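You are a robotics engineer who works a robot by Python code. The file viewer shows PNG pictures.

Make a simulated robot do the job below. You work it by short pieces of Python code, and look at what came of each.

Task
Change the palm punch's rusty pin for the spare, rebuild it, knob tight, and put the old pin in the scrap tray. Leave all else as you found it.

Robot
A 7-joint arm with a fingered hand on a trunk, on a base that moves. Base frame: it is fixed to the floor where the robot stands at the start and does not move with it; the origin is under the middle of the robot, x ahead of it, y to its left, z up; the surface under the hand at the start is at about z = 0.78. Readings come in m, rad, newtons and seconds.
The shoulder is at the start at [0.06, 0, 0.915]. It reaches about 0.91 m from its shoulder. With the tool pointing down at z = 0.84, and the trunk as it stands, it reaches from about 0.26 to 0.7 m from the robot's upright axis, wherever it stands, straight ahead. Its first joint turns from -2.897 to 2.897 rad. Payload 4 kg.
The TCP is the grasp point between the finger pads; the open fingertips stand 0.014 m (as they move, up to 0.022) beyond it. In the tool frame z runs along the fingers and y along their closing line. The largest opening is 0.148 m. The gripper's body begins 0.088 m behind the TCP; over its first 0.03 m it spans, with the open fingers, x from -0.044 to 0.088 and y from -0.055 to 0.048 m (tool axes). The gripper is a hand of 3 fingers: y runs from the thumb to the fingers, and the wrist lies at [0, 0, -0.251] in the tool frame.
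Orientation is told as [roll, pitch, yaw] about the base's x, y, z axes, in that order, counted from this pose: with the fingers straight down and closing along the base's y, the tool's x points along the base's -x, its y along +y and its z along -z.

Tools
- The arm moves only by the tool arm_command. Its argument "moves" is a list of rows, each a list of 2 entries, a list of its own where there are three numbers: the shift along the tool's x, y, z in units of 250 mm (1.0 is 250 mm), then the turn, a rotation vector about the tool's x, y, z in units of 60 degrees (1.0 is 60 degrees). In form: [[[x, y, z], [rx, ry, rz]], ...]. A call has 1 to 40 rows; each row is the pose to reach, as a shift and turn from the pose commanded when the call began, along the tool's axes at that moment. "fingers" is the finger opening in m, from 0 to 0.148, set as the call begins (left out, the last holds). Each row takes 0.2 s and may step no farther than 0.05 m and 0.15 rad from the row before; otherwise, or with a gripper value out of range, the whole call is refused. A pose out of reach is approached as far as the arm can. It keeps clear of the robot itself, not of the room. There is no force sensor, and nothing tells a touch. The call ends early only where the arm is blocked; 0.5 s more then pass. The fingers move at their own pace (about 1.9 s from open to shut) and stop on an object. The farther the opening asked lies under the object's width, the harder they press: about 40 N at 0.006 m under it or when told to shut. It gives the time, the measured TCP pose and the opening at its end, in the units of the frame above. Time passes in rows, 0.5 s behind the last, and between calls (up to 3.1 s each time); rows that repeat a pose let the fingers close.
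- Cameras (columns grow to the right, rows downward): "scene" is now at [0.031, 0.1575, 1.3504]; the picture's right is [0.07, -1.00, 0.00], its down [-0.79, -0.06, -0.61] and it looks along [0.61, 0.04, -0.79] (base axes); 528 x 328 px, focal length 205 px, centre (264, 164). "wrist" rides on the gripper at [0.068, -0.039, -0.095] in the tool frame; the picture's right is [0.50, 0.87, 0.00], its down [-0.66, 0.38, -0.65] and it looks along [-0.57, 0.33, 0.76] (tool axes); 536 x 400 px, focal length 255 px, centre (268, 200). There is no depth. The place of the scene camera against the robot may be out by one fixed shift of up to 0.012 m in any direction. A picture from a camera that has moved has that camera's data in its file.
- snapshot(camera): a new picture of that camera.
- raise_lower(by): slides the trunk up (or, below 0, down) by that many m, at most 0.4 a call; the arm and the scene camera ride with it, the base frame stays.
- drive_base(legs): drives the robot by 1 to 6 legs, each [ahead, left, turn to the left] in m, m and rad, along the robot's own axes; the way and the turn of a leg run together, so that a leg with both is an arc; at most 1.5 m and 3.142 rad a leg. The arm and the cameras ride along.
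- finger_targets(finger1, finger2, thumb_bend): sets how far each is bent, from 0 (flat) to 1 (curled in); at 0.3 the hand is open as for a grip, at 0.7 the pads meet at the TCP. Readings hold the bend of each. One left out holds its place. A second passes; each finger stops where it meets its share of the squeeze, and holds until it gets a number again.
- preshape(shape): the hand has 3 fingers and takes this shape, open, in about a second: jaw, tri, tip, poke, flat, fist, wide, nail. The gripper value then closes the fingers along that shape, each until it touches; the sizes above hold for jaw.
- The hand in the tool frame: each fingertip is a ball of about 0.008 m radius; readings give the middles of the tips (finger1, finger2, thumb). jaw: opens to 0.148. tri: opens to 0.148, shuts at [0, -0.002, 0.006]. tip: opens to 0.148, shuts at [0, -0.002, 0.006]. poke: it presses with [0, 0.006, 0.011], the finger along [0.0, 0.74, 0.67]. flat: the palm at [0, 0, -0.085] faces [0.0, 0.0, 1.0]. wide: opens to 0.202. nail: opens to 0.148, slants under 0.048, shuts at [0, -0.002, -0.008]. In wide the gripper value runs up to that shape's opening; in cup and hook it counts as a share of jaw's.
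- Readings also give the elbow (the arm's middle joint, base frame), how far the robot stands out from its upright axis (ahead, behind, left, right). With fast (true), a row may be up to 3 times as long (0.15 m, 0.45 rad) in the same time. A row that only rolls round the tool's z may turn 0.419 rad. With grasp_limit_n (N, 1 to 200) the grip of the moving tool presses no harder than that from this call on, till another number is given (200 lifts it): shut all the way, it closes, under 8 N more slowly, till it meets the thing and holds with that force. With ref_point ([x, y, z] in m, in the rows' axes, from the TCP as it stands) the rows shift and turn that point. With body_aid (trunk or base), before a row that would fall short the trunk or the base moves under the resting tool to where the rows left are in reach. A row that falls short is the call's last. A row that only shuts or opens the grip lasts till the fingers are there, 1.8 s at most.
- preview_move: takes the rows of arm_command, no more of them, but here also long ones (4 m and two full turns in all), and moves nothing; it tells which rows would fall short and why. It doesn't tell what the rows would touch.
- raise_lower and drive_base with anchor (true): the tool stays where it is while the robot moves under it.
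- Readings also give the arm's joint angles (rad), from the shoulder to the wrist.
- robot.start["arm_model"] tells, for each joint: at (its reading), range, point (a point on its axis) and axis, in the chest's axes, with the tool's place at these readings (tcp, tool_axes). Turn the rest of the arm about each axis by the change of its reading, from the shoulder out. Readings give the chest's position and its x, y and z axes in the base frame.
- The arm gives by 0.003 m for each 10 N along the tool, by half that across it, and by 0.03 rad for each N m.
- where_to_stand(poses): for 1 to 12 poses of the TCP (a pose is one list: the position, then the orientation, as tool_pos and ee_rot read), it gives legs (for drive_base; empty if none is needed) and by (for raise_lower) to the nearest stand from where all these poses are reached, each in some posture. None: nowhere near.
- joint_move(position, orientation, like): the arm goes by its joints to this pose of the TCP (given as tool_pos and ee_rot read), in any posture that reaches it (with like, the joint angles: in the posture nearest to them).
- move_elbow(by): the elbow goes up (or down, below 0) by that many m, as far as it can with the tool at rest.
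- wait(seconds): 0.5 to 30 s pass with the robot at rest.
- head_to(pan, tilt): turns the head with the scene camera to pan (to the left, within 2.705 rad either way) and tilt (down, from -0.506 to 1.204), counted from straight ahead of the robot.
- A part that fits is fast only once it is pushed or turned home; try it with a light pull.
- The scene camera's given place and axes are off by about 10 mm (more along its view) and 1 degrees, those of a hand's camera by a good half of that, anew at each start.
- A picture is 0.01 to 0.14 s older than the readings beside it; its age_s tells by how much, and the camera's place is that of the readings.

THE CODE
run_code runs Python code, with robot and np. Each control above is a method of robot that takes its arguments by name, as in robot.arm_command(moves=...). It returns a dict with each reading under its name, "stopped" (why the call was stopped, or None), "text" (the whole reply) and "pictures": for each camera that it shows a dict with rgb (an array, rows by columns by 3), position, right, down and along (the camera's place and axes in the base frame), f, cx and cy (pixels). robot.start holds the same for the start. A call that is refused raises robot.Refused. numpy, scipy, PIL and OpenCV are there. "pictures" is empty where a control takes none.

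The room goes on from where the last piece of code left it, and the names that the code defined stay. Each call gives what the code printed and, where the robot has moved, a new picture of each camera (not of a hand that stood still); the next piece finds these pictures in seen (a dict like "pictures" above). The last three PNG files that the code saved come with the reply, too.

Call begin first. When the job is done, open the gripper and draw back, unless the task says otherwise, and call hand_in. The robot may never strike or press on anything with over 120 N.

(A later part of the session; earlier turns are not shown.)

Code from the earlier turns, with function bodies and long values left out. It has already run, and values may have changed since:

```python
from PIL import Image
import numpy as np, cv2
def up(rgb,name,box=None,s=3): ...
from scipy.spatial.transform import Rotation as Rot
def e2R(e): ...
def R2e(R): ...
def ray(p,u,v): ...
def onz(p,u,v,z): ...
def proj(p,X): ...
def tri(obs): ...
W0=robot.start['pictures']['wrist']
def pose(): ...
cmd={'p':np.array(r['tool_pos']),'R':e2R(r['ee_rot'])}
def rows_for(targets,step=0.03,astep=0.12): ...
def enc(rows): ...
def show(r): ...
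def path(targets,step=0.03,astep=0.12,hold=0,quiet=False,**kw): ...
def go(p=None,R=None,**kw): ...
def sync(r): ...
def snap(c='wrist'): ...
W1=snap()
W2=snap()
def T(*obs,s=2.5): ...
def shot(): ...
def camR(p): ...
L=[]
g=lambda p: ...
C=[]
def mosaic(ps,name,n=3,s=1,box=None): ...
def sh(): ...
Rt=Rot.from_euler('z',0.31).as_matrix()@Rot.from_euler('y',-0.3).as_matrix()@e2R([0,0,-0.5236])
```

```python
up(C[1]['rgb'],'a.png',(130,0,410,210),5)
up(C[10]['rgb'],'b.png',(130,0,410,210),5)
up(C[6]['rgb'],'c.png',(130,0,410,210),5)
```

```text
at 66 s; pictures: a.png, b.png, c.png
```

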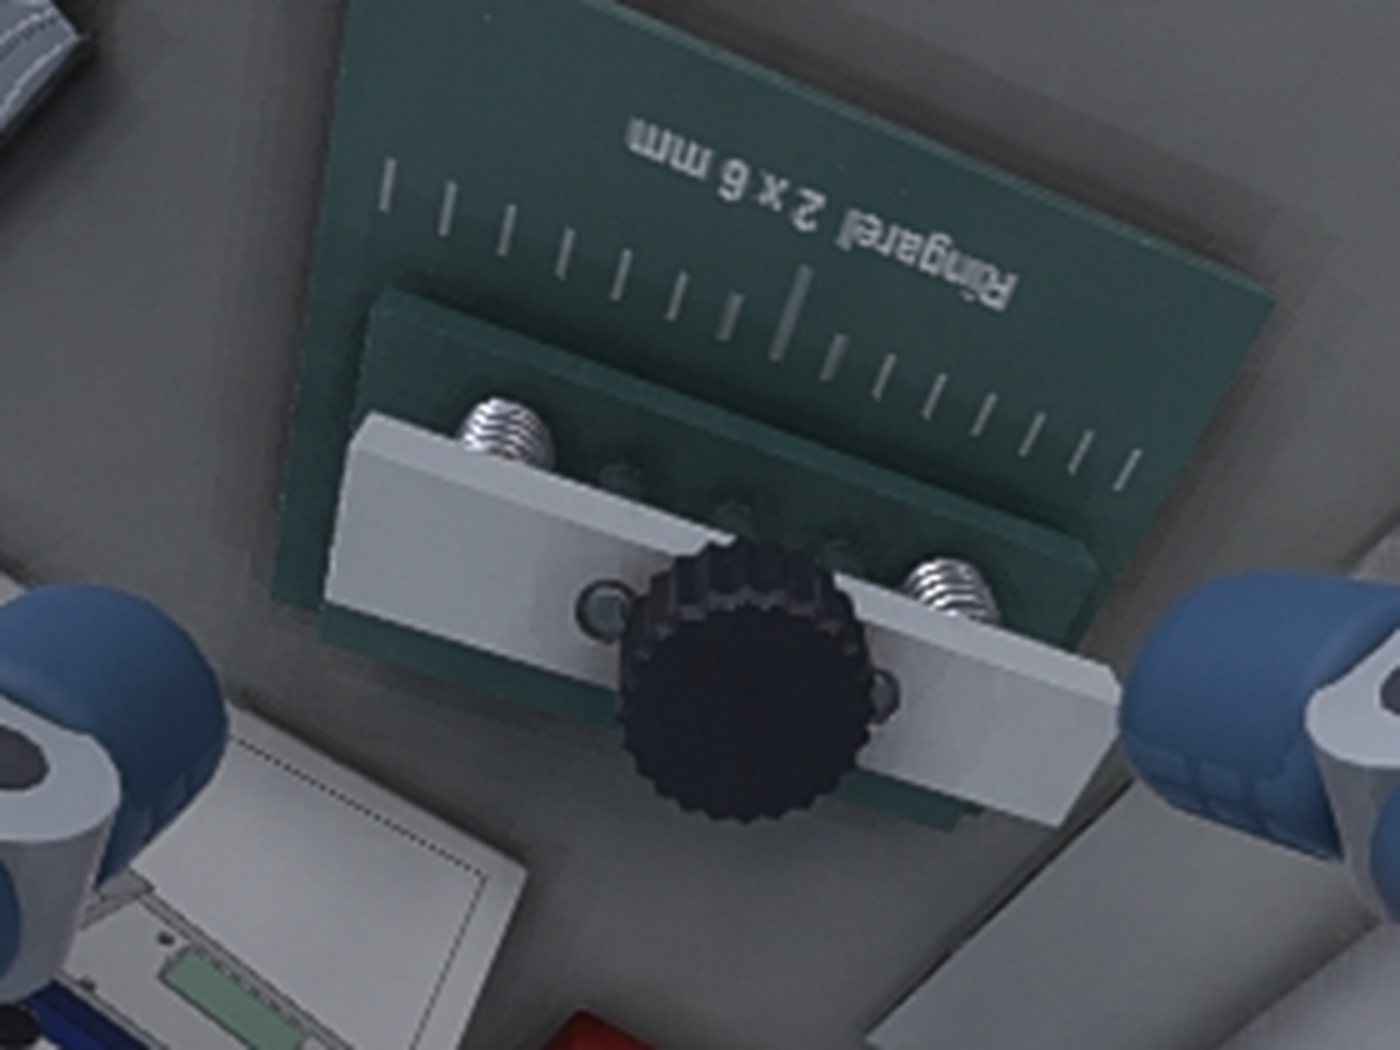

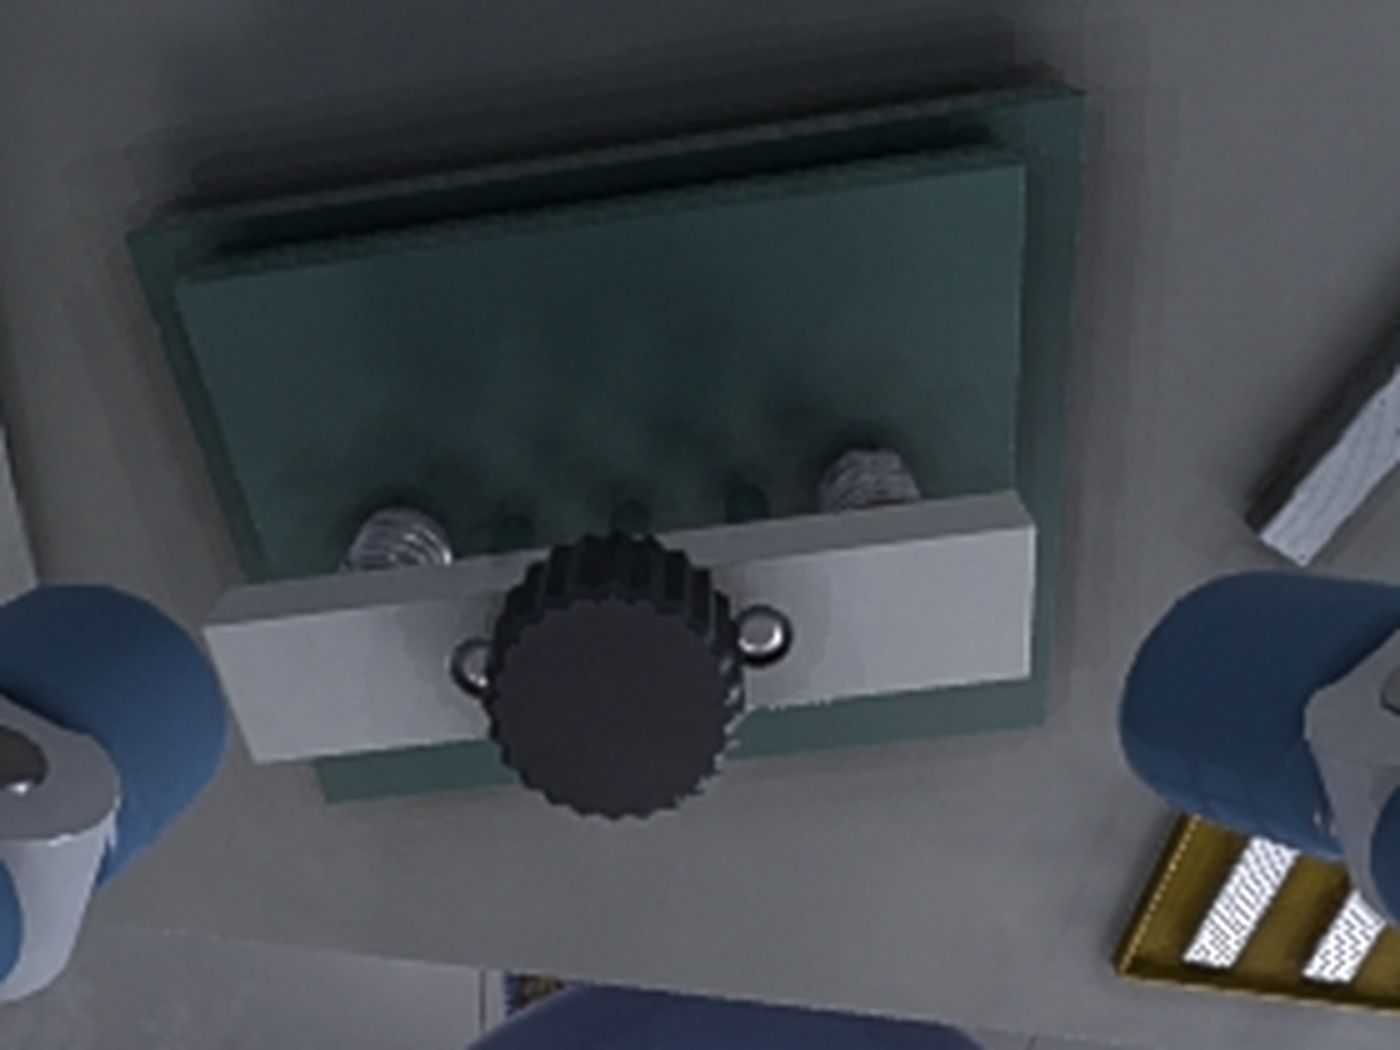

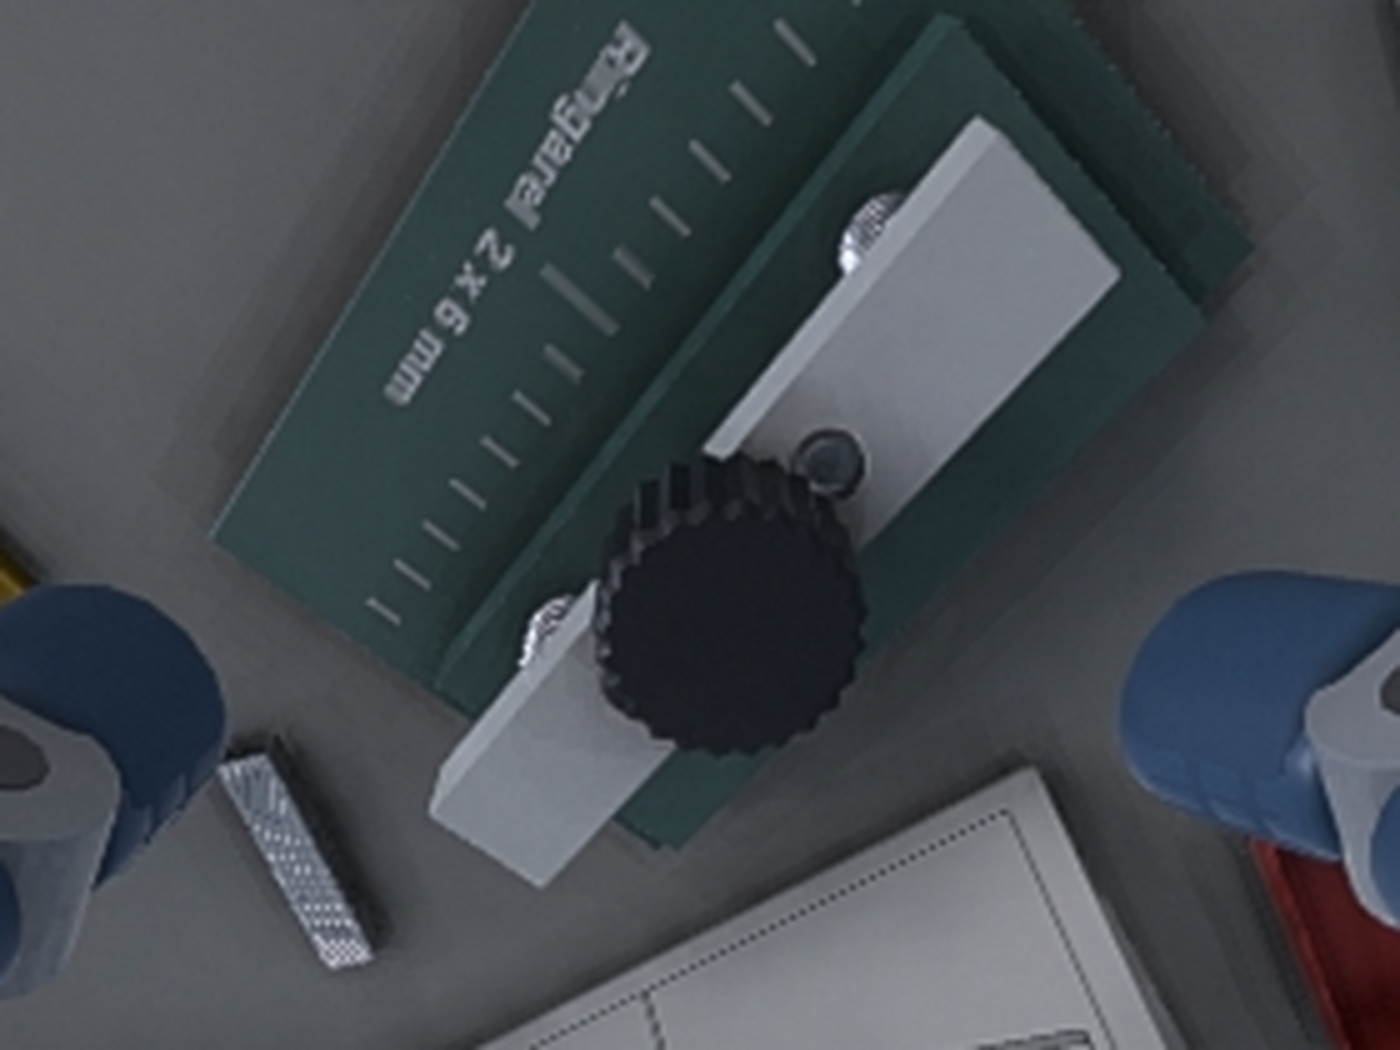

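```python
from scipy.optimize import least_squares
allp=C+L
Mt0=np.mean([p['tR'].T@(p['position']-p['tp']) for p in allp],0)
MR0=Rot.from_matrix([p['tR'].T@camR(p) for p in allp]).mean().as_matrix()
print(Mt0,MR0.T)
def toolpose(p):
    Rc=camR(p)@MR0.T; R=Rot.from_matrix([Rc,p['tR']]).mean().as_matrix()
    return 0.5*(p['tp']+p['position']-R@Mt0),R
for p in C: p['P'],p['R']=toolpose(p)
G=dict(px=0.4355,py=0.113,psi=0.31,xf=-0.07,xb=0.05,hw=0.08,zb=0.80,zt=0.78,dxf=-0.015,dxb=0.045,dhw=0.068,zd=0.82,bx=0,by=0,bpsi=0,bhl=0.06,bhw=0.013,z0=0.857,z1=0.869,tx=-0.03,tp=0.01,zk=0.885,gy=0.02,rk=0.017)
def Rz(a): return np.array([[np.cos(a),-np.sin(a),0],[np.sin(a),np.cos(a),0],[0,0,1]])
def Wp(g,X): return np.asarray(X,float)@Rz(g['psi']).T+[g['px'],g['py'],0]
def Bp(g,X): return Wp(g,np.asarray(X,float)@Rz(g['bpsi']).T+[g['bx'],g['by'],0])
def pts(g):
    d={}
    for s,n in((1,'L'),(-1,'R')):
        d['bF'+n]=Wp(g,[g['xf'],s*g['hw'],g['zb']]);d['bB'+n]=Wp(g,[g['xb'],s*g['hw'],g['zb']]);d['tF'+n]=Wp(g,[g['xf'],s*g['hw'],g['zt']])
        d['dF'+n]=Wp(g,[g['dxf'],s*g['dhw'],g['zd']]);d['dB'+n]=Wp(g,[g['dxb'],s*g['dhw'],g['zd']])
        for f,m in((-1,'F'),(1,'B')):
            d['u'+m+n]=Bp(g,[f*g['bhw'],s*g['bhl'],g['z1']]);d['l'+m+n]=Bp(g,[f*g['bhw'],s*g['bhl'],g['z0']])
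        d['k'+n]=Wp(g,[g['tx'],s*7*g['tp'],g['zb']]); d['g'+n]=Bp(g,[0,s*g['gy'],g['z1']])
    d['knob']=Wp(g,[0,0,g['zk']])
    return d
clk={13:(130,60,dict(bFR=(267,259),bFL=(1177,279),tFR=(290,222),tFL=(1150,241),dFR=(357,554),dFL=(1072,568),lFR=(355,702),lFL=(1078,715),uFR=(340,765),uFL=(1098,774),uBR=(357,858),uBL=(1070,868),kR=(346,437),kL=(1082,452),gR=(592,813),gL=(843,816))),
1:(130,0,dict(bFL=(1277,301),bBR=(273,598),dBR=(320,640),dBL=(950,831),dFR=(373,307),dFL=(1100,572),lFR=(371,410),uFR=(351,444),uBR=(325,598),uBL=(1059,826),lFL=(1108,665),kR=(387,185),kL=(1128,470),gR=(608,611),knob=(746,712))),
10:(130,0,dict(bBL=(126,237),bBR=(1085,95),dBL=(177,292),dBR=(1025,166),bFR=(1044,724),bFL=(328,803),uBR=(1035,525),lBR=(1016,490),uFR=(1030,677),uFL=(256,764),uBL=(205,629),lBL=(233,587),gR=(762,635),knob=(614,708))),
6:(130,0,dict(bFR=(211,540),bBL=(1255,247),dBL=(1207,322),dFL=(958,20),uFL=(998,132),lFL=(978,116),uBL=(1121,272),uFR=(430,810),uBR=(542,888),kR=(383,611),gL=(830,464),knob=(733,631)))}
F=254.6
def camof(P,R,m):
    return P+R@(Mt0+m[:3]), R@MR0@Rot.from_rotvec(m[3:6]).as_matrix()
def prj(c,X):
    d=(np.asarray(X)-c[0])@c[1]; return np.stack([268+F*d[...,0]/d[...,2],200+F*d[...,1]/d[...,2]],-1)
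def adj(p,e): return p['P']+e[:3], Rot.from_rotvec(e[3:6]).as_matrix()@p['R']
keys=list(G); ids=list(clk)
def res(x):
    g=dict(zip(keys,x)); m=x[len(keys):len(keys)+6]; o=[m[:3]/0.005,m[3:]/0.01,[(g['rk']-0.017)/0.001]]; P=pts(g)
    for j,i in enumerate(ids):
        e=x[len(keys)+6+6*j:][:6]; o+=[e[:3]/0.0005,e[3:]/0.0012]
        c=camof(*adj(C[i],e),m); u0,v0,d=clk[i]
        for n,(u,v) in d.items(): o.append((prj(c,P[n])-[u0+u/5,v0+v/5])/0.4)
    return np.concatenate(o)
x0=np.r_[[G[k] for k in keys],np.zeros(6+6*len(ids))]
s=least_squares(res,x0,x_scale=0.001); G=dict(zip(keys,s.x)); mnt=s.x[len(keys):len(keys)+6]
print({k:round(v,4) for k,v in G.items()},mnt,s.cost,len(s.fun)); print(s.x[len(keys)+6:].reshape(-1,6))
```

```text
[ 0.068  -0.0394 -0.0949] [[ 0.5001  0.8659  0.0002]
 [-0.655   0.3785 -0.6539]
 [-0.5664  0.3269  0.7565]]
{'px': np.float64(0.4321), 'py': np.float64(0.1201), 'psi': np.float64(0.2899), 'xf': np.float64(-0.0593), 'xb': np.float64(0.0495), 'hw': np.float64(0.0774), 'zb': np.float64(0.8037), 'zt': np.float64(0.7859), 'dxf': np.float64(-0.0136), 'dxb': np.float64(0.0442), 'dhw': np.float64(0.0645), 'zd': np.float64(0.8239), 'bx': np.float64(-0.0001), 'by': np.float64(-0.0002), 'bpsi': np.float64(0.0008), 'bhl': np.float64(0.0576), 'bhw': np.float64(0.0108), 'z0': np.float64(0.8606), 'z1': np.float64(0.8745), 'tx': np.float64(-0.0265), 'tp': np.float64(0.0098), 'zk': np.float64(0.8912), 'gy': np.float64(0.0199), 'rk': np.float64(0.017)} [ 0.0001  0.0019  0.0002  0.0074 -0.0006  0.0034] 25.365607220498084 145
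[[ 0.     -0.0001 -0.     -0.0003  0.0002  0.    ]
 [-0.0003  0.0001  0.     -0.0001 -0.0002 -0.0001]
 [ 0.0001  0.0001  0.0001 -0.0001  0.0003 -0.0005]
 [ 0.0002 -0.0002 -0.      0.0004 -0.      0.0005]]
at 66 s; pictures: none, as the robot has not moved
```

```python
from scipy.ndimage import map_coordinates, binary_dilation, gaussian_filter
def prep(p):
    if 'fl' not in p:
        im=np.asarray(p['rgb']).astype(np.float32); p['fl']=gaussian_filter(im,(0.6,0.6,0))
        f=p['fl']; p['blue']=binary_dilation((f[...,2]-f[...,0]>24)&(f[...,2]-f[...,1]>12),iterations=5)
    if 'P' not in p: p['P'],p['R']=toolpose(p)
def samp(im,uv):
    return np.stack([map_coordinates(im[...,c],[uv[...,1]-0.5,uv[...,0]-0.5],order=1,mode='nearest') for c in range(3)],-1)
def boxes(g,bar=True,knob=True):
    B=[(Wp,[g['xf'],-g['hw'],g['zt']],[g['xb'],g['hw'],g['zb']]),(Wp,[g['dxf'],-g['dhw'],g['zb']],[g['dxb'],g['dhw'],g['zd']])]
    if bar: B.append((Bp,[-g['bhw'],-g['bhl'],g['z0']],[g['bhw'],g['bhl'],g['z1']]))
    if knob: B.append((Wp,[-.018,-.018,g['z1']],[.018,.018,g['zk']]))
    B+=[(Wp,[-.009,s*.04-.009,g['zd']],[.009,s*.04+.009,g['z0']]) for s in(1,-1)]+[(Wp,[-.005,s*.02-.005,g['zd']],[.005,s*.02+.005,0.88]) for s in(1,0,-1)]
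    return B
def hidden(g,cpos,X,B):
    h=np.zeros(len(X),bool)
    for f,lo,hi in B:
        o=f(g,[0,0,0]); A=f(g,np.eye(3))-o
        a=(X-o)@A.T; b=(cpos-o)@A.T; d=b-a; d[np.abs(d)<1e-9]=1e-9
        t1=(np.array(lo)+2e-5-a)/d;t2=(np.array(hi)-2e-5-a)/d
        tn=np.minimum(t1,t2).max(1);tf=np.maximum(t1,t2).min(1)
        h|=(tf>tn)&(tf>0)&(tn<1)
    return h
SEG_BASE=[('bFL','bFR'),('bBL','bBR'),('bFL','bBL'),('bFR','bBR'),('dBL','dBR'),('dFL','dFR'),('dFL','dBL'),('dFR','dBR')]
SEG_BAR=[('uFL','uFR'),('uBL','uBR'),('uFL','uBL'),('uFR','uBR'),('lFL','lFR'),('lBL','lBR'),('lFL','lBL'),('lFR','lBR')]
def edge_search(p,uv,nrm,rng,thr=3.0):
    ts=np.arange(-rng-0.75,rng+0.76,0.25); pr=samp(p['fl'],uv[:,None]+ts[None,:,None]*nrm[:,None])
    gr=np.linalg.norm(pr[:,4:]-pr[:,:-4],axis=2); tt=ts[2:-2]
    k=gr.argmax(1); ok=(k>0)&(k<len(tt)-1); k=np.clip(k,1,len(tt)-2); i=np.arange(len(k))
    a,b,c=gr[i,k-1],gr[i,k],gr[i,k+1]; off=tt[k]+0.25*0.5*(a-c)/np.minimum(a-2*b+c,-1e-6)
    return uv+off[:,None]*nrm, ok&(b>thr), b
def inimg(p,uv,blue=True):
    ok=(uv[:,0]>5)&(uv[:,0]<531)&(uv[:,1]>5)&(uv[:,1]<395)
    if blue: ok&=~p['blue'][np.clip(uv[:,1].astype(int),0,399),np.clip(uv[:,0].astype(int),0,535)]
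    return ok
def measure(p,c,g,segs,B,rng=2.0):
    prep(p); P=pts(g); out=[]
    for a,b in segs:
        n=int(np.clip(np.linalg.norm(prj(c,P[a])-prj(c,P[b]))/4,3,40)); t=np.linspace(0.06,0.94,n)
        X=P[a]+t[:,None]*(P[b]-P[a]); uv=prj(c,X); d=uv[-1]-uv[0]; d/=np.linalg.norm(d); nr=np.tile([-d[1],d[0]],(n,1))
        ok=inimg(p,uv)&~hidden(g,c[0],X,B)
        # skip edges with a close parallel twin
        tw={'u':'l','l':'u'}.get(a[0])
        if tw:
            X2=P[tw+a[1:]]+t[:,None]*(P[tw+b[1:]]-P[tw+a[1:]]); close=np.abs(((prj(c,X2)-uv)*nr).sum(1))<3; ok&=~(close&~hidden(g,c[0],X2,B))
        else:
            X2=X-[0,0,0.018]; dd=np.abs(((prj(c,X2)-uv)*nr).sum(1)); ok&=~((dd<3.5)&~hidden(g,c[0],X2+[0,0,0.004],B))
        q,k,st=edge_search(p,uv,nr,rng); ok&=k
        if ok.sum()>=3: out.append((a,b,t[ok],q[ok],nr[ok]))
    return out
def ticks(p,c,g,B):
    ks=np.array([k for k in range(-7,8) if k]); X=Wp(g,np.stack([np.full(14,g['tx']),ks*g['tp'],np.full(14,g['zb'])],1))
    ex=Rz(g['psi'])[:,0]; ey=Rz(g['psi'])[:,1]
    ok=inimg(p,prj(c,X))&~hidden(g,c[0],X+ex*0.006,B)&~hidden(g,c[0],X-ex*0.006,B)&~hidden(g,c[0],X+ey*0.003,B)&~hidden(g,c[0],X-ey*0.003,B); o=[];kk=[]
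    a,b=np.meshgrid(np.linspace(-.007,.007,29),np.linspace(-.004,.004,17))
    for k,x in zip(ks[ok],X[ok]):
        Y=x+a[...,None]*ex+b[...,None]*ey; uv=prj(c,Y)
        if not inimg(p,uv.reshape(-1,2)).all(): continue
        v=samp(p['fl'],uv)[...,0]; w=v-np.median(v); 
        if w.max()<12: continue
        w=np.clip(w-0.3*w.max(),0,None); o.append(prj(c,(Y*w[...,None]).sum((0,1))/w.sum())); kk.append(k)
    return np.array(kk),np.array(o)
def eres(c,g,P,M,TK):
    o=[np.zeros(0)]
    for a,b,t,q,nr in M: o.append(((prj(c,P[a]+t[:,None]*(P[b]-P[a]))-q)*nr).sum(1)/0.5)
    if len(TK[0]): n=len(TK[0]); o.append((prj(c,Wp(g,np.stack([np.full(n,g['tx']),TK[0]*g['tp'],np.full(n,g['zb'])],1)))-TK[1]).ravel()/0.3)
    return np.concatenate(o)
V=C+[L[0]]
for p in V: prep(p)
E=np.zeros((len(V),6))
fk=[k for k in keys if k not in('zt','zk','gy','rk')]
from scipy.sparse import lil_matrix
def fitall(rng):
    global G,mnt,E
    B=boxes(G); Ms=[];Ts=[]
    for p,e in zip(V,E):
        c=camof(*adj(p,e),mnt); Ms.append(measure(p,c,G,SEG_BASE+SEG_BAR,B,rng)); Ts.append(ticks(p,c,G,B))
    def f(x):
        g=dict(G); g.update(zip(fk,x)); m=x[len(fk):len(fk)+6]; e=x[len(fk)+6:].reshape(-1,6); P=pts(g)
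        o=[m[:3]/0.005,m[3:]/0.01,(e[:,:3]/0.0005).ravel(),(e[:,3:]/0.001).ravel()]
        for p,ei,M,TK in zip(V,e,Ms,Ts):
            r=eres(camof(*adj(p,ei),m),g,P,M,TK); o.append(np.sign(r)*np.sqrt(np.log1p(r*r)))
        return np.concatenate(o)
    s=least_squares(f,np.r_[[G[k] for k in fk],mnt,E.ravel()],x_scale=0.001,max_nfev=8)
    G.update(zip(fk,s.x)); mnt=s.x[len(fk):len(fk)+6]; E=s.x[len(fk)+6:].reshape(-1,6)
    print(s.cost,len(s.fun),{k:round(float(v),4) for k,v in G.items()},mnt,E.std(0))
    return s
for rng in (3,2,1.5): s=fitall(rng)
cov=np.linalg.inv(s.jac.T@s.jac); print(np.sqrt(np.diag(cov))[:len(fk)+6]*1000)
```

```text
729.8703143822249 2954 {'px': 1.5558, 'py': 0.4517, 'psi': 0.2874, 'xf': -1.2312, 'xb': -1.1224, 'hw': 0.0777, 'zb': 0.8051, 'zt': 0.7859, 'dxf': -1.185, 'dxb': -1.1268, 'dhw': 0.0648, 'zd': 0.8253, 'bx': -1.1716, 'by': 0.0, 'bpsi': 0.0005, 'bhl': 0.0578, 'bhw': 0.0109, 'z0': 0.8615, 'z1': 0.8757, 'tx': -1.1986, 'tp': 0.0097, 'zk': 0.8912, 'gy': 0.0199, 'rk': 0.017} [ 0.0014  0.0018 -0.0005  0.0019 -0.0037  0.0044] [0.0004 0.0004 0.0005 0.0006 0.0011 0.0004]
784.4937498460105 3557 {'px': 1.8345, 'py': 0.5352, 'psi': 0.2881, 'xf': -1.5221, 'xb': -1.4134, 'hw': 0.0776, 'zb': 0.8053, 'zt': 0.7859, 'dxf': -1.4758, 'dxb': -1.4177, 'dhw': 0.0648, 'zd': 0.8256, 'bx': -1.4624, 'by': 0.0, 'bpsi': 0.0004, 'bhl': 0.0578, 'bhw': 0.0109, 'z0': 0.8616, 'z1': 0.8759, 'tx': -1.4895, 'tp': 0.0097, 'zk': 0.8912, 'gy': 0.0199, 'rk': 0.017} [ 0.0016  0.0016 -0.0006  0.001  -0.0034  0.0039] [0.0004 0.0004 0.0005 0.0005 0.001  0.0005]
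664.5300855394637 3497 {'px': 2.2728, 'py': 0.6659, 'psi': 0.2885, 'xf': -1.9795, 'xb': -1.8709, 'hw': 0.0777, 'zb': 0.8052, 'zt': 0.7859, 'dxf': -1.9332, 'dxb': -1.8751, 'dhw': 0.0648, 'zd': 0.8255, 'bx': -1.9198, 'by': 0.0, 'bpsi': 0.0004, 'bhl': 0.0579, 'bhw': 0.0109, 'z0': 0.8615, 'z1': 0.8758, 'tx': -1.9468, 'tp': 0.0097, 'zk': 0.8912, 'gy': 0.0199, 'rk': 0.017} [ 0.0016  0.0016 -0.0006  0.0009 -0.0033  0.0035] [0.0004 0.0004 0.0005 0.0006 0.001  0.0004]
[254.7452  76.5098   6.3059 265.7087 265.7062   0.3643   5.088  265.7092
 265.7094   0.3045   5.0677 265.7098   0.0432   0.5222   0.273    0.0535
   5.0359   5.0251 265.7094   0.046    0.4744   0.5326   4.9663   0.9166
   4.1319   4.7736]
at 66 s; pictures: none, as the robot has not moved
```

```python
d=G['bx']; o=Wp(G,[d,0,0]); G['px'],G['py']=o[:2]
for k in('xf','xb','dxf','dxb','tx','bx'): G[k]-=d
fk.remove('bx'); fk.remove('by'); G['by']=0
print(G)
go([0.41,0.11,0.97])
T2=[]
for ax,a,pp in(('y',-0.4,[0.43,0.115,0.95]),('y',-0.4,[0.42,0.115,0.97]),('y',0.35,[0.385,0.11,0.95]),('y',0.35,[0.37,0.10,0.97]),('x',0.35,[0.41,0.12,0.97]),('x',0.35,[0.40,0.115,0.95]),('x',-0.35,[0.41,0.085,0.97]),('x',-0.35,[0.40,0.09,0.95])):
    go(pp,Rot.from_euler(ax,a).as_matrix()@e2R([0,0,-0.3]),hold=2); T2.append(sh())
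go([0.42,0.115,0.97],e2R([0,0,-0.235]))
mosaic(T2,'a.png',4,0.75)
```

```text
{'px': np.float64(0.4322845085977933), 'py': np.float64(0.11971928022060352), 'psi': np.float64(0.28849510613101276), 'xf': np.float64(-0.05966489167814282), 'xb': np.float64(0.04888917937448367), 'hw': np.float64(0.07765289698655353), 'zb': np.float64(0.8052234417454881), 'zt': np.float64(0.7859080964753044), 'dxf': np.float64(-0.01339189283595954), 'dxb': np.float64(0.044752949629004446), 'dhw': np.float64(0.06484149258893931), 'zd': np.float64(0.8254864636491817), 'bx': np.float64(0.0), 'by': 0, 'bpsi': np.float64(0.0003671195196844626), 'bhl': np.float64(0.05786561827681952), 'bhw': np.float64(0.010915404851995238), 'z0': np.float64(0.8615189872713165), 'z1': np.float64(0.8758201888169189), 'tx': np.float64(-0.027038133903842354), 'tp': np.float64(0.00973256067098257), 'zk': np.float64(0.8911951834750802), 'gy': np.float64(0.01992940339382963), 'rk': np.float64(0.017)}
t 67.3 pos [0.4116 0.1085 0.9708] rot [ 0.004 -0.004 -0.207] w 0.0903 stopped None q [0.12, 0.019, 0.428, 1.759, -0.007, 1.361, -1.056]
t 68.7 pos [0.4321 0.1133 0.9497] rot [ 0.129 -0.379 -0.325] w 0.0903 stopped None q [0.119, -0.194, 0.44, 2.079, -0.054, 0.859, -0.913]
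t 69.3 pos [0.4237 0.1122 0.9697] rot [ 0.129 -0.379 -0.325] w 0.0903 stopped None q [0.11, -0.234, 0.424, 2.049, -0.03, 0.925, -0.934]
t 71.2 pos [0.387  0.1103 0.9495] rot [-0.102  0.332 -0.317] w 0.0903 stopped None q [0.093, 0.222, 0.417, 1.635, 0.024, 1.63, -0.942]
t 71.9 pos [0.3718 0.1026 0.9689] rot [-0.101  0.332 -0.318] w 0.0903 stopped None q [0.112, 0.162, 0.412, 1.648, 0.042, 1.674, -0.967]
t 73.4 pos [0.4133 0.1192 0.9704] rot [ 0.336  0.104 -0.285] w 0.0903 stopped None q [0.243, -0.012, 0.33, 1.838, 0.367, 1.302, -1.278]
t 74.1 pos [0.4019 0.114  0.9506] rot [ 0.338  0.101 -0.284] w 0.0903 stopped None q [0.248, -0.035, 0.319, 1.923, 0.382, 1.248, -1.319]
t 75.8 pos [0.4123 0.0846 0.9693] rot [-0.336 -0.103 -0.284] w 0.0903 stopped None q [0.021, 0.106, 0.513, 1.717, -0.361, 1.51, -0.721]
t 76.5 pos [0.4013 0.0875 0.9492] rot [-0.337 -0.101 -0.283] w 0.0903 stopped None q [0.012, 0.098, 0.518, 1.792, -0.356, 1.452, -0.684]
t 77.6 pos [0.4232 0.1135 0.9682] rot [ 0.    -0.002 -0.229] w 0.0903 stopped None q [0.129, 0.059, 0.454, 1.719, -0.028, 1.365, -1.011]
at 78 s; pictures: scene, wrist, a.png
```

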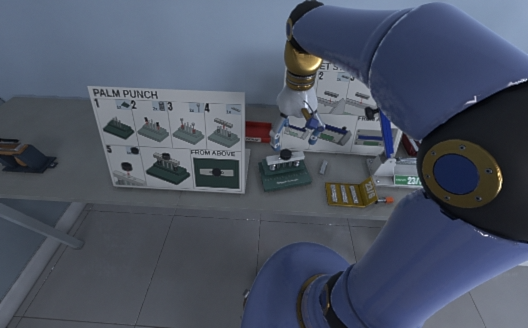

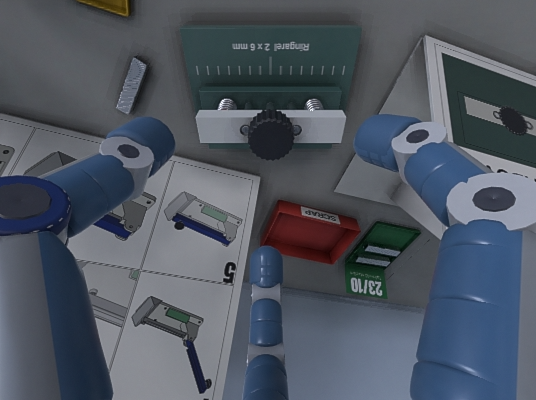

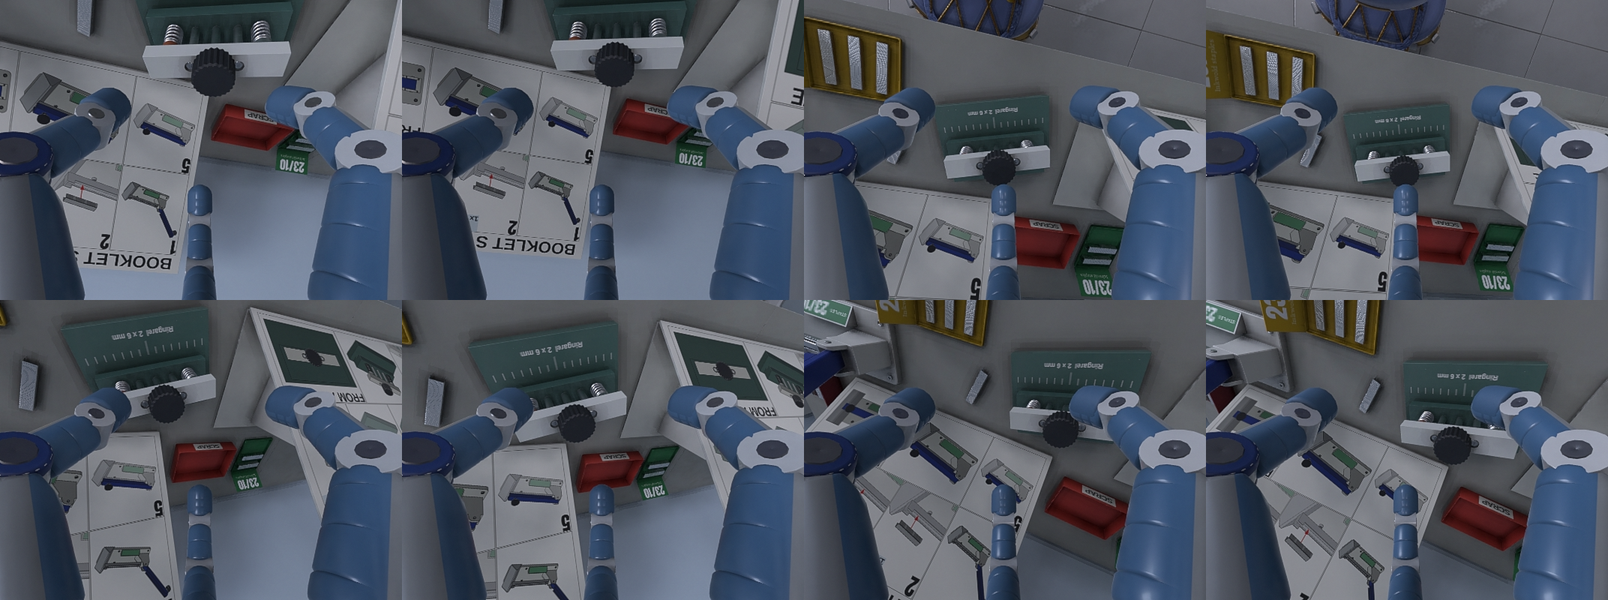

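```python
for p in (W0,W1,W2):
    p['tR']=camR(p)@MR0.T; p['tp']=p['position']-p['tR']@Mt0
V=V+T2+[W0,W1,W2]
for p in V: prep(p)
E=np.vstack([E,np.zeros((len(V)-len(E),6))])
INT=np.zeros(2)
def prj(c,X):
    d=(np.asarray(X)-c[0])@c[1]; xy=d[...,:2]/d[...,2:]; xy=xy*(1+INT[1]*(xy**2).sum(-1,keepdims=True))
    return xy*F*(1+INT[0])+[268,200]
def fitall(rng,sig=(1e-5,1e-5)):
    global G,mnt,E
    B=boxes(G); Ms=[];Ts=[]
    for p,e in zip(V,E):
        c=camof(*adj(p,e),mnt); Ms.append(measure(p,c,G,SEG_BASE+SEG_BAR,B,rng)); Ts.append(ticks(p,c,G,B))
    n=len(fk)
    def f(x):
        g=dict(G); g.update(zip(fk,x)); m=x[n:n+6]; INT[:]=x[n+6:n+8]; e=x[n+8:].reshape(-1,6); P=pts(g)
        o=[m[:3]/0.005,m[3:]/0.01,INT/np.array(sig),(e[:,:3]/0.0005).ravel(),(e[:,3:]/0.001).ravel()]
        for p,ei,M,TK in zip(V,e,Ms,Ts):
            r=eres(camof(*adj(p,ei),m),g,P,M,TK); o.append(np.sign(r)*np.sqrt(np.log1p(r*r)))
        return np.concatenate(o)
    s=least_squares(f,np.r_[[G[k] for k in fk],mnt,INT,E.ravel()],x_scale=0.001,max_nfev=8)
    G.update(zip(fk,s.x)); mnt=s.x[n:n+6]; INT[:]=s.x[n+6:n+8]; E=s.x[n+8:].reshape(-1,6)
    print(s.cost,len(s.fun),{k:round(float(v),4) for k,v in G.items()},mnt,INT,E.std(0))
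    return s
for rng in (3,1.5): s=fitall(rng)
cov=np.linalg.inv(s.jac.T@s.jac); print(np.sqrt(np.diag(cov))[:len(fk)+8]*1000)
sv=(dict(G),mnt.copy(),E.copy())
s=fitall(1.5,(0.02,0.1))
cov=np.linalg.inv(s.jac.T@s.jac); print(np.sqrt(np.diag(cov))[:len(fk)+8]*1000)
```

```text
1280.1406446067417 4702 {'px': 0.4323, 'py': 0.1199, 'psi': 0.2864, 'xf': -0.0597, 'xb': 0.0491, 'hw': 0.078, 'zb': 0.7999, 'zt': 0.7859, 'dxf': -0.0135, 'dxb': 0.045, 'dhw': 0.0652, 'zd': 0.8199, 'bx': 0.0, 'by': 0.0, 'bpsi': 0.0013, 'bhl': 0.0581, 'bhw': 0.011, 'z0': 0.8562, 'z1': 0.8706, 'tx': -0.0273, 'tp': 0.0098, 'zk': 0.8912, 'gy': 0.0199, 'rk': 0.017} [ 0.0019  0.0014  0.0037  0.0014 -0.0039  0.0046] [ 0. -0.] [0.0004 0.0004 0.0005 0.0004 0.0007 0.0003]
845.042519251696 4974 {'px': 0.4324, 'py': 0.1199, 'psi': 0.2853, 'xf': -0.0597, 'xb': 0.0492, 'hw': 0.078, 'zb': 0.7998, 'zt': 0.7859, 'dxf': -0.0135, 'dxb': 0.045, 'dhw': 0.0652, 'zd': 0.8197, 'bx': 0.0, 'by': 0.0, 'bpsi': 0.0009, 'bhl': 0.0582, 'bhw': 0.011, 'z0': 0.8561, 'z1': 0.8705, 'tx': -0.0273, 'tp': 0.0098, 'zk': 0.8912, 'gy': 0.0199, 'rk': 0.017} [ 0.002   0.0016  0.0036  0.0017 -0.005   0.0058] [-0. -0.] [0.0004 0.0004 0.0005 0.0004 0.0007 0.0004]
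[0.1283 0.1319 1.5169 0.1464 0.1616 0.1866 0.7261 0.0544 0.1172 0.1593
 0.6967 0.4428 0.1424 0.0301 0.6383 0.6192 0.0742 0.0237 0.2751 0.2298
 0.5265 0.7192 1.0289 1.1708 0.01   0.01  ]
856.3378512809687 4983 {'px': 0.4324, 'py': 0.12, 'psi': 0.2853, 'xf': -0.0598, 'xb': 0.0492, 'hw': 0.0781, 'zb': 0.7996, 'zt': 0.7859, 'dxf': -0.0135, 'dxb': 0.0451, 'dhw': 0.0653, 'zd': 0.8195, 'bx': 0.0, 'by': 0.0, 'bpsi': 0.001, 'bhl': 0.0582, 'bhw': 0.011, 'z0': 0.856, 'z1': 0.8704, 'tx': -0.0273, 'tp': 0.0098, 'zk': 0.8912, 'gy': 0.0199, 'rk': 0.017} [ 0.0019  0.0016  0.0039  0.0012 -0.005   0.0057] [-0.0015 -0.0021] [0.0004 0.0004 0.0005 0.0004 0.0007 0.0004]
[0.1283 0.1324 1.5231 0.1575 0.1686 0.2036 0.7408 0.0561 0.1237 0.1694
 0.7073 0.4432 0.146  0.0306 0.6437 0.6235 0.0791 0.0256 0.2948 0.2391
 0.6014 0.8401 1.0319 1.1757 1.8699 1.25  ]
at 78 s; pictures: none, as the robot has not moved
```

```python
G,mnt,E=sv; INT[:]=0
G['zt']=0.781;G['zk']=0.886
def locate(p,bar=True,knob=True,rngs=(5,3,1.5,1.5),sp=0.002,sr=0.0015,verbose=True,e0=None,B=None):
    prep(p); e=np.zeros(6) if e0 is None else e0; P=pts(G)
    if B is None: B=boxes(G,bar,knob)
    for rng in rngs:
        c=camof(*adj(p,e),mnt); M=measure(p,c,G,SEG_BASE+(SEG_BAR if bar else []),B,rng); TK=ticks(p,c,G,B)
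        def f(x):
            r=eres(camof(*adj(p,x),mnt),G,P,M,TK); return np.r_[x[:3]/sp,x[3:5]/sr,x[5]/(3*sr),np.sign(r)*np.sqrt(np.log1p(r*r))]
        s=least_squares(f,e,x_scale=0.001); e=s.x
    p['e']=e; p['LP'],p['LR']=adj(p,e); p['c']=camof(p['LP'],p['LR'],mnt)
    if verbose: print('loc',p['LP'],R2e(p['LR']),'e',e,'n',len(s.fun),'ticks',len(TK[0]),'cost/n %.2f'%(s.cost/len(s.fun)))
    return p['LP'],p['LR']
def cam(p):
    prep(p); return p['c'] if 'c' in p else camof(p['P'],p['R'],mnt)
def ortho(p,z,x0,x1,y0,y1,res=0.0004):
    xs=np.arange(x1,x0,-res);ys=np.arange(y1,y0,-res); X=np.stack([*np.meshgrid(xs,ys,indexing='ij'),np.full((len(xs),len(ys)),z)],-1)
    uv=prj(cam(p),X)-0.5; im=cv2.remap(np.ascontiguousarray(p['rgb']),uv[...,0].astype(np.float32),uv[...,1].astype(np.float32),cv2.INTER_CUBIC)
    return im
im=ortho(W1,0.781,0.27,0.72,-0.15,0.35)
for x in np.arange(0.3,0.72,0.05): cv2.line(im,(0,int((0.72-x)/0.0004)),(2000,int((0.72-x)/0.0004)),(255,255,0),1); cv2.putText(im,'%.2f'%x,(0,int((0.72-x)/0.0004)),0,0.6,(255,255,0))
for y in np.arange(-0.15,0.35,0.05): cv2.line(im,(int((0.35-y)/0.0004),0),(int((0.35-y)/0.0004),2000),(255,255,0),1); cv2.putText(im,'%.2f'%y,(int((0.35-y)/0.0004),20),0,0.6,(255,255,0))
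up(im,'a.png',None,1)
H=[];HS=[]
for w in (0.05,0.032,0.015):
    r=go(fingers=w,hold=4); print(r['fingertips'],r['bend']); H.append(sh()); HS.append(snap('scene'))
locate(H[0])
mosaic(H,'b.png',3,1); mosaic(HS,'c.png',3,5,(250,70,350,180))
go(fingers=0.055,hold=3)
```

```text
t 79.5 pos [0.4232 0.1136 0.9681] rot [-0.001 -0.007 -0.233] w 0.0502 stopped None q [0.129, 0.059, 0.456, 1.721, -0.03, 1.365, -1.009]
[[0.028, 0.0159, 0.0068], [-0.0278, 0.0159, 0.0057], [0.0006, -0.0329, 0.0063]] [0.57, 0.57, 0.56]
t 81.3 pos [0.4232 0.1136 0.9681] rot [-0.001 -0.007 -0.233] w 0.0328 stopped None q [0.129, 0.059, 0.456, 1.721, -0.03, 1.365, -1.009]
[[0.0206, 0.0118, 0.0053], [-0.0216, 0.0125, 0.0068], [0.0004, -0.0238, 0.007]] [0.62, 0.61, 0.61]
t 83.1 pos [0.4232 0.1136 0.9681] rot [-0.001 -0.007 -0.233] w 0.0137 stopped None q [0.129, 0.059, 0.456, 1.721, -0.03, 1.365, -1.009]
[[0.0133, 0.0075, 0.0056], [-0.013, 0.0079, 0.0064], [0.0001, -0.0156, 0.0059]] [0.66, 0.66, 0.66]
loc [0.4225 0.1137 0.9691] [-0.0013 -0.0038 -0.2336] e [-0.0004  0.0002  0.0004 -0.0007  0.0023 -0.0008] n 190 ticks 14 cost/n 0.14
t 84.7 pos [0.4232 0.1136 0.9681] rot [-0.001 -0.007 -0.233] w 0.0541 stopped None q [0.129, 0.059, 0.456, 1.721, -0.03, 1.365, -1.009]
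at 85 s; pictures: scene, wrist, a.png, b.png, c.png
```

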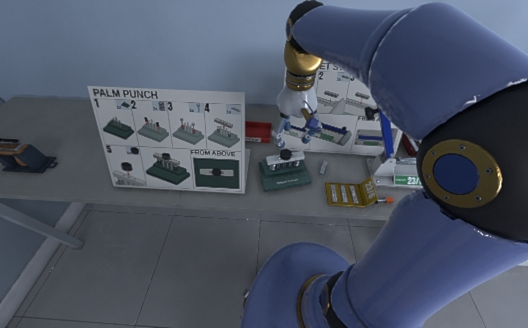

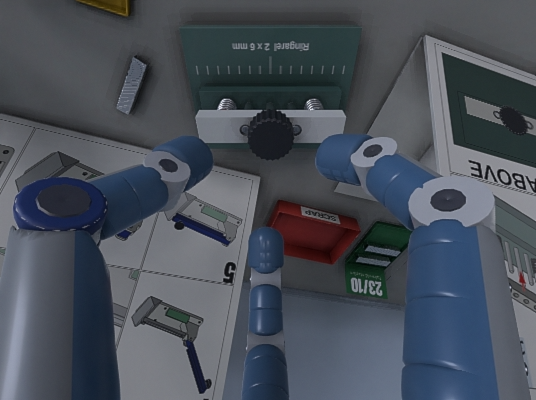

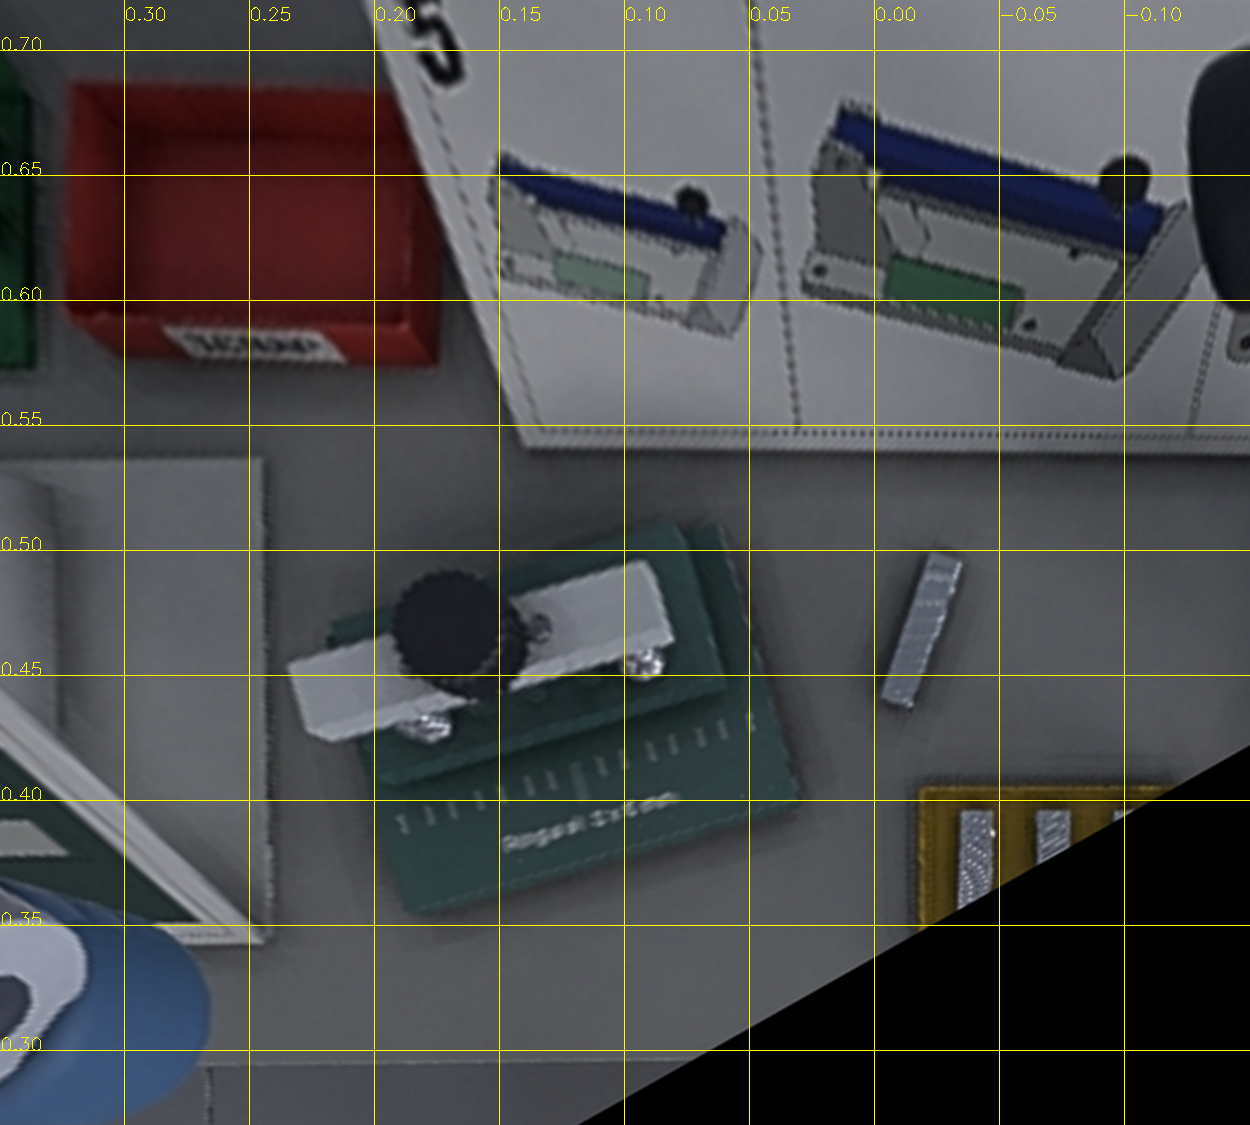

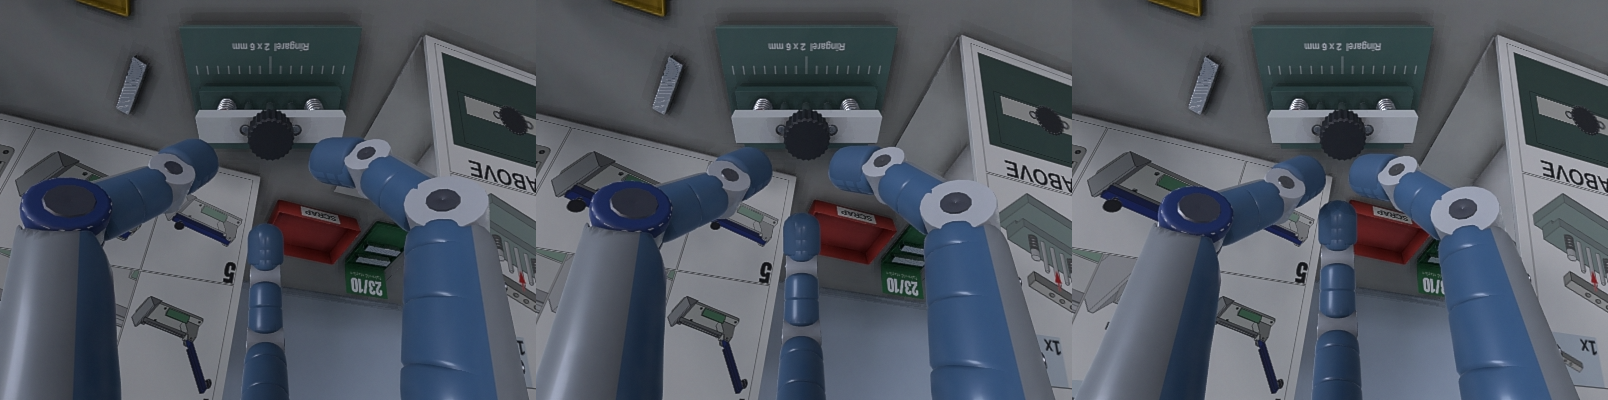

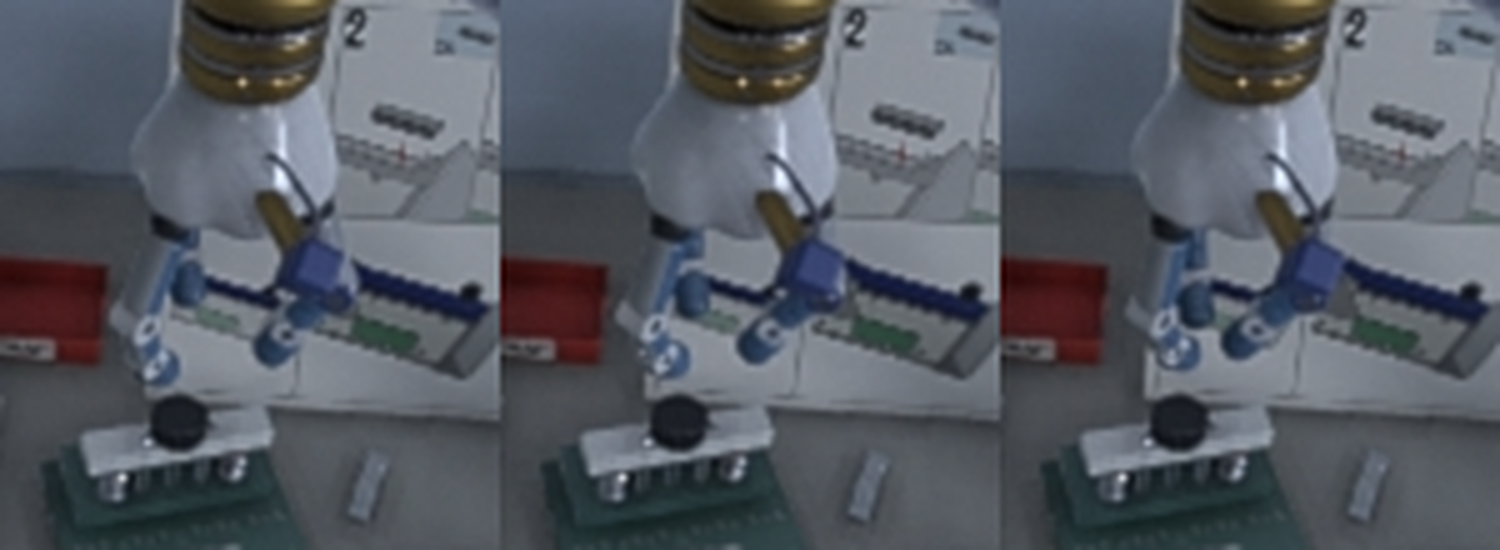

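```python
def servo(tp,yaw=None,n=3,tol=0.0004,**kw):
    tp=np.array(tp,float); R=cmd['R'] if yaw is None else e2R([0,0,yaw])
    go(tp,R,hold=2,quiet=True)
    for i in range(n):
        p=sh(); LP,LR=locate(p,**kw); d=tp-LP
        if np.linalg.norm(d)<tol or i==n-1: break
        cmd['p']=LP.copy(); go(tp,R,hold=2,quiet=True)
    return p
def circ(im,c,ctr,r,col,s,box,n=48):
    a=np.linspace(0,2*np.pi,n); X=np.array(ctr)+r*np.stack([np.cos(a),np.sin(a),0*a],1)
    uv=(prj(c,X)-box[:2])*s
    for q in uv: cv2.circle(im,(int(q[0]),int(q[1])),1,col,-1)
def zoom(p,box,s,gain=1.0):
    im=Image.fromarray(np.asarray(p['rgb'])).crop(tuple(box)); im=np.array(im.resize((int(im.width*s),int(im.height*s)),Image.BICUBIC))
    return np.ascontiguousarray((255*(im/255.)**(1/gain)).astype(np.uint8))
KP=np.array([G['px'],G['py'],0])
go(KP+[0,0,0.95],e2R([0,0,-1.5]))
p=servo(KP+[0,0,0.912],-1.5); K0=p
box=np.array([190,70,350,230]); im=zoom(p,box,7,1.5)
circ(im,p['c'],KP+[0,0,0.886],0.016,(255,0,0),7,box); circ(im,p['c'],KP+[0,0,0.8705],0.016,(0,255,0),7,box)
up(im,'a.png',None,1)
```

```text
t 87.4 pos [0.4338 0.1187 0.9492] rot [ 0.    -0.002 -1.498] w 0.0541 stopped None q [0.045, 0.108, 0.387, 1.723, -0.044, 1.319, 0.278]
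loc [0.4358 0.1191 0.9124] [-0.0021 -0.0023 -1.4984] e [-0.0004 -0.0004  0.0004  0.0003  0.0009 -0.0023] n 148 ticks 9 cost/n 0.19
loc [0.4321 0.1207 0.9116] [-0.0019 -0.0026 -1.4982] e [-0.0004  0.0007  0.0001  0.0001  0.0011 -0.0024] n 146 ticks 9 cost/n 0.18
loc [0.4322 0.1197 0.9116] [-0.0011 -0.0021 -1.4986] e [ 0.0005  0.0002  0.0003  0.0007  0.0007 -0.0028] n 143 ticks 9 cost/n 0.18
at 90 s; pictures: scene, wrist, a.png
```

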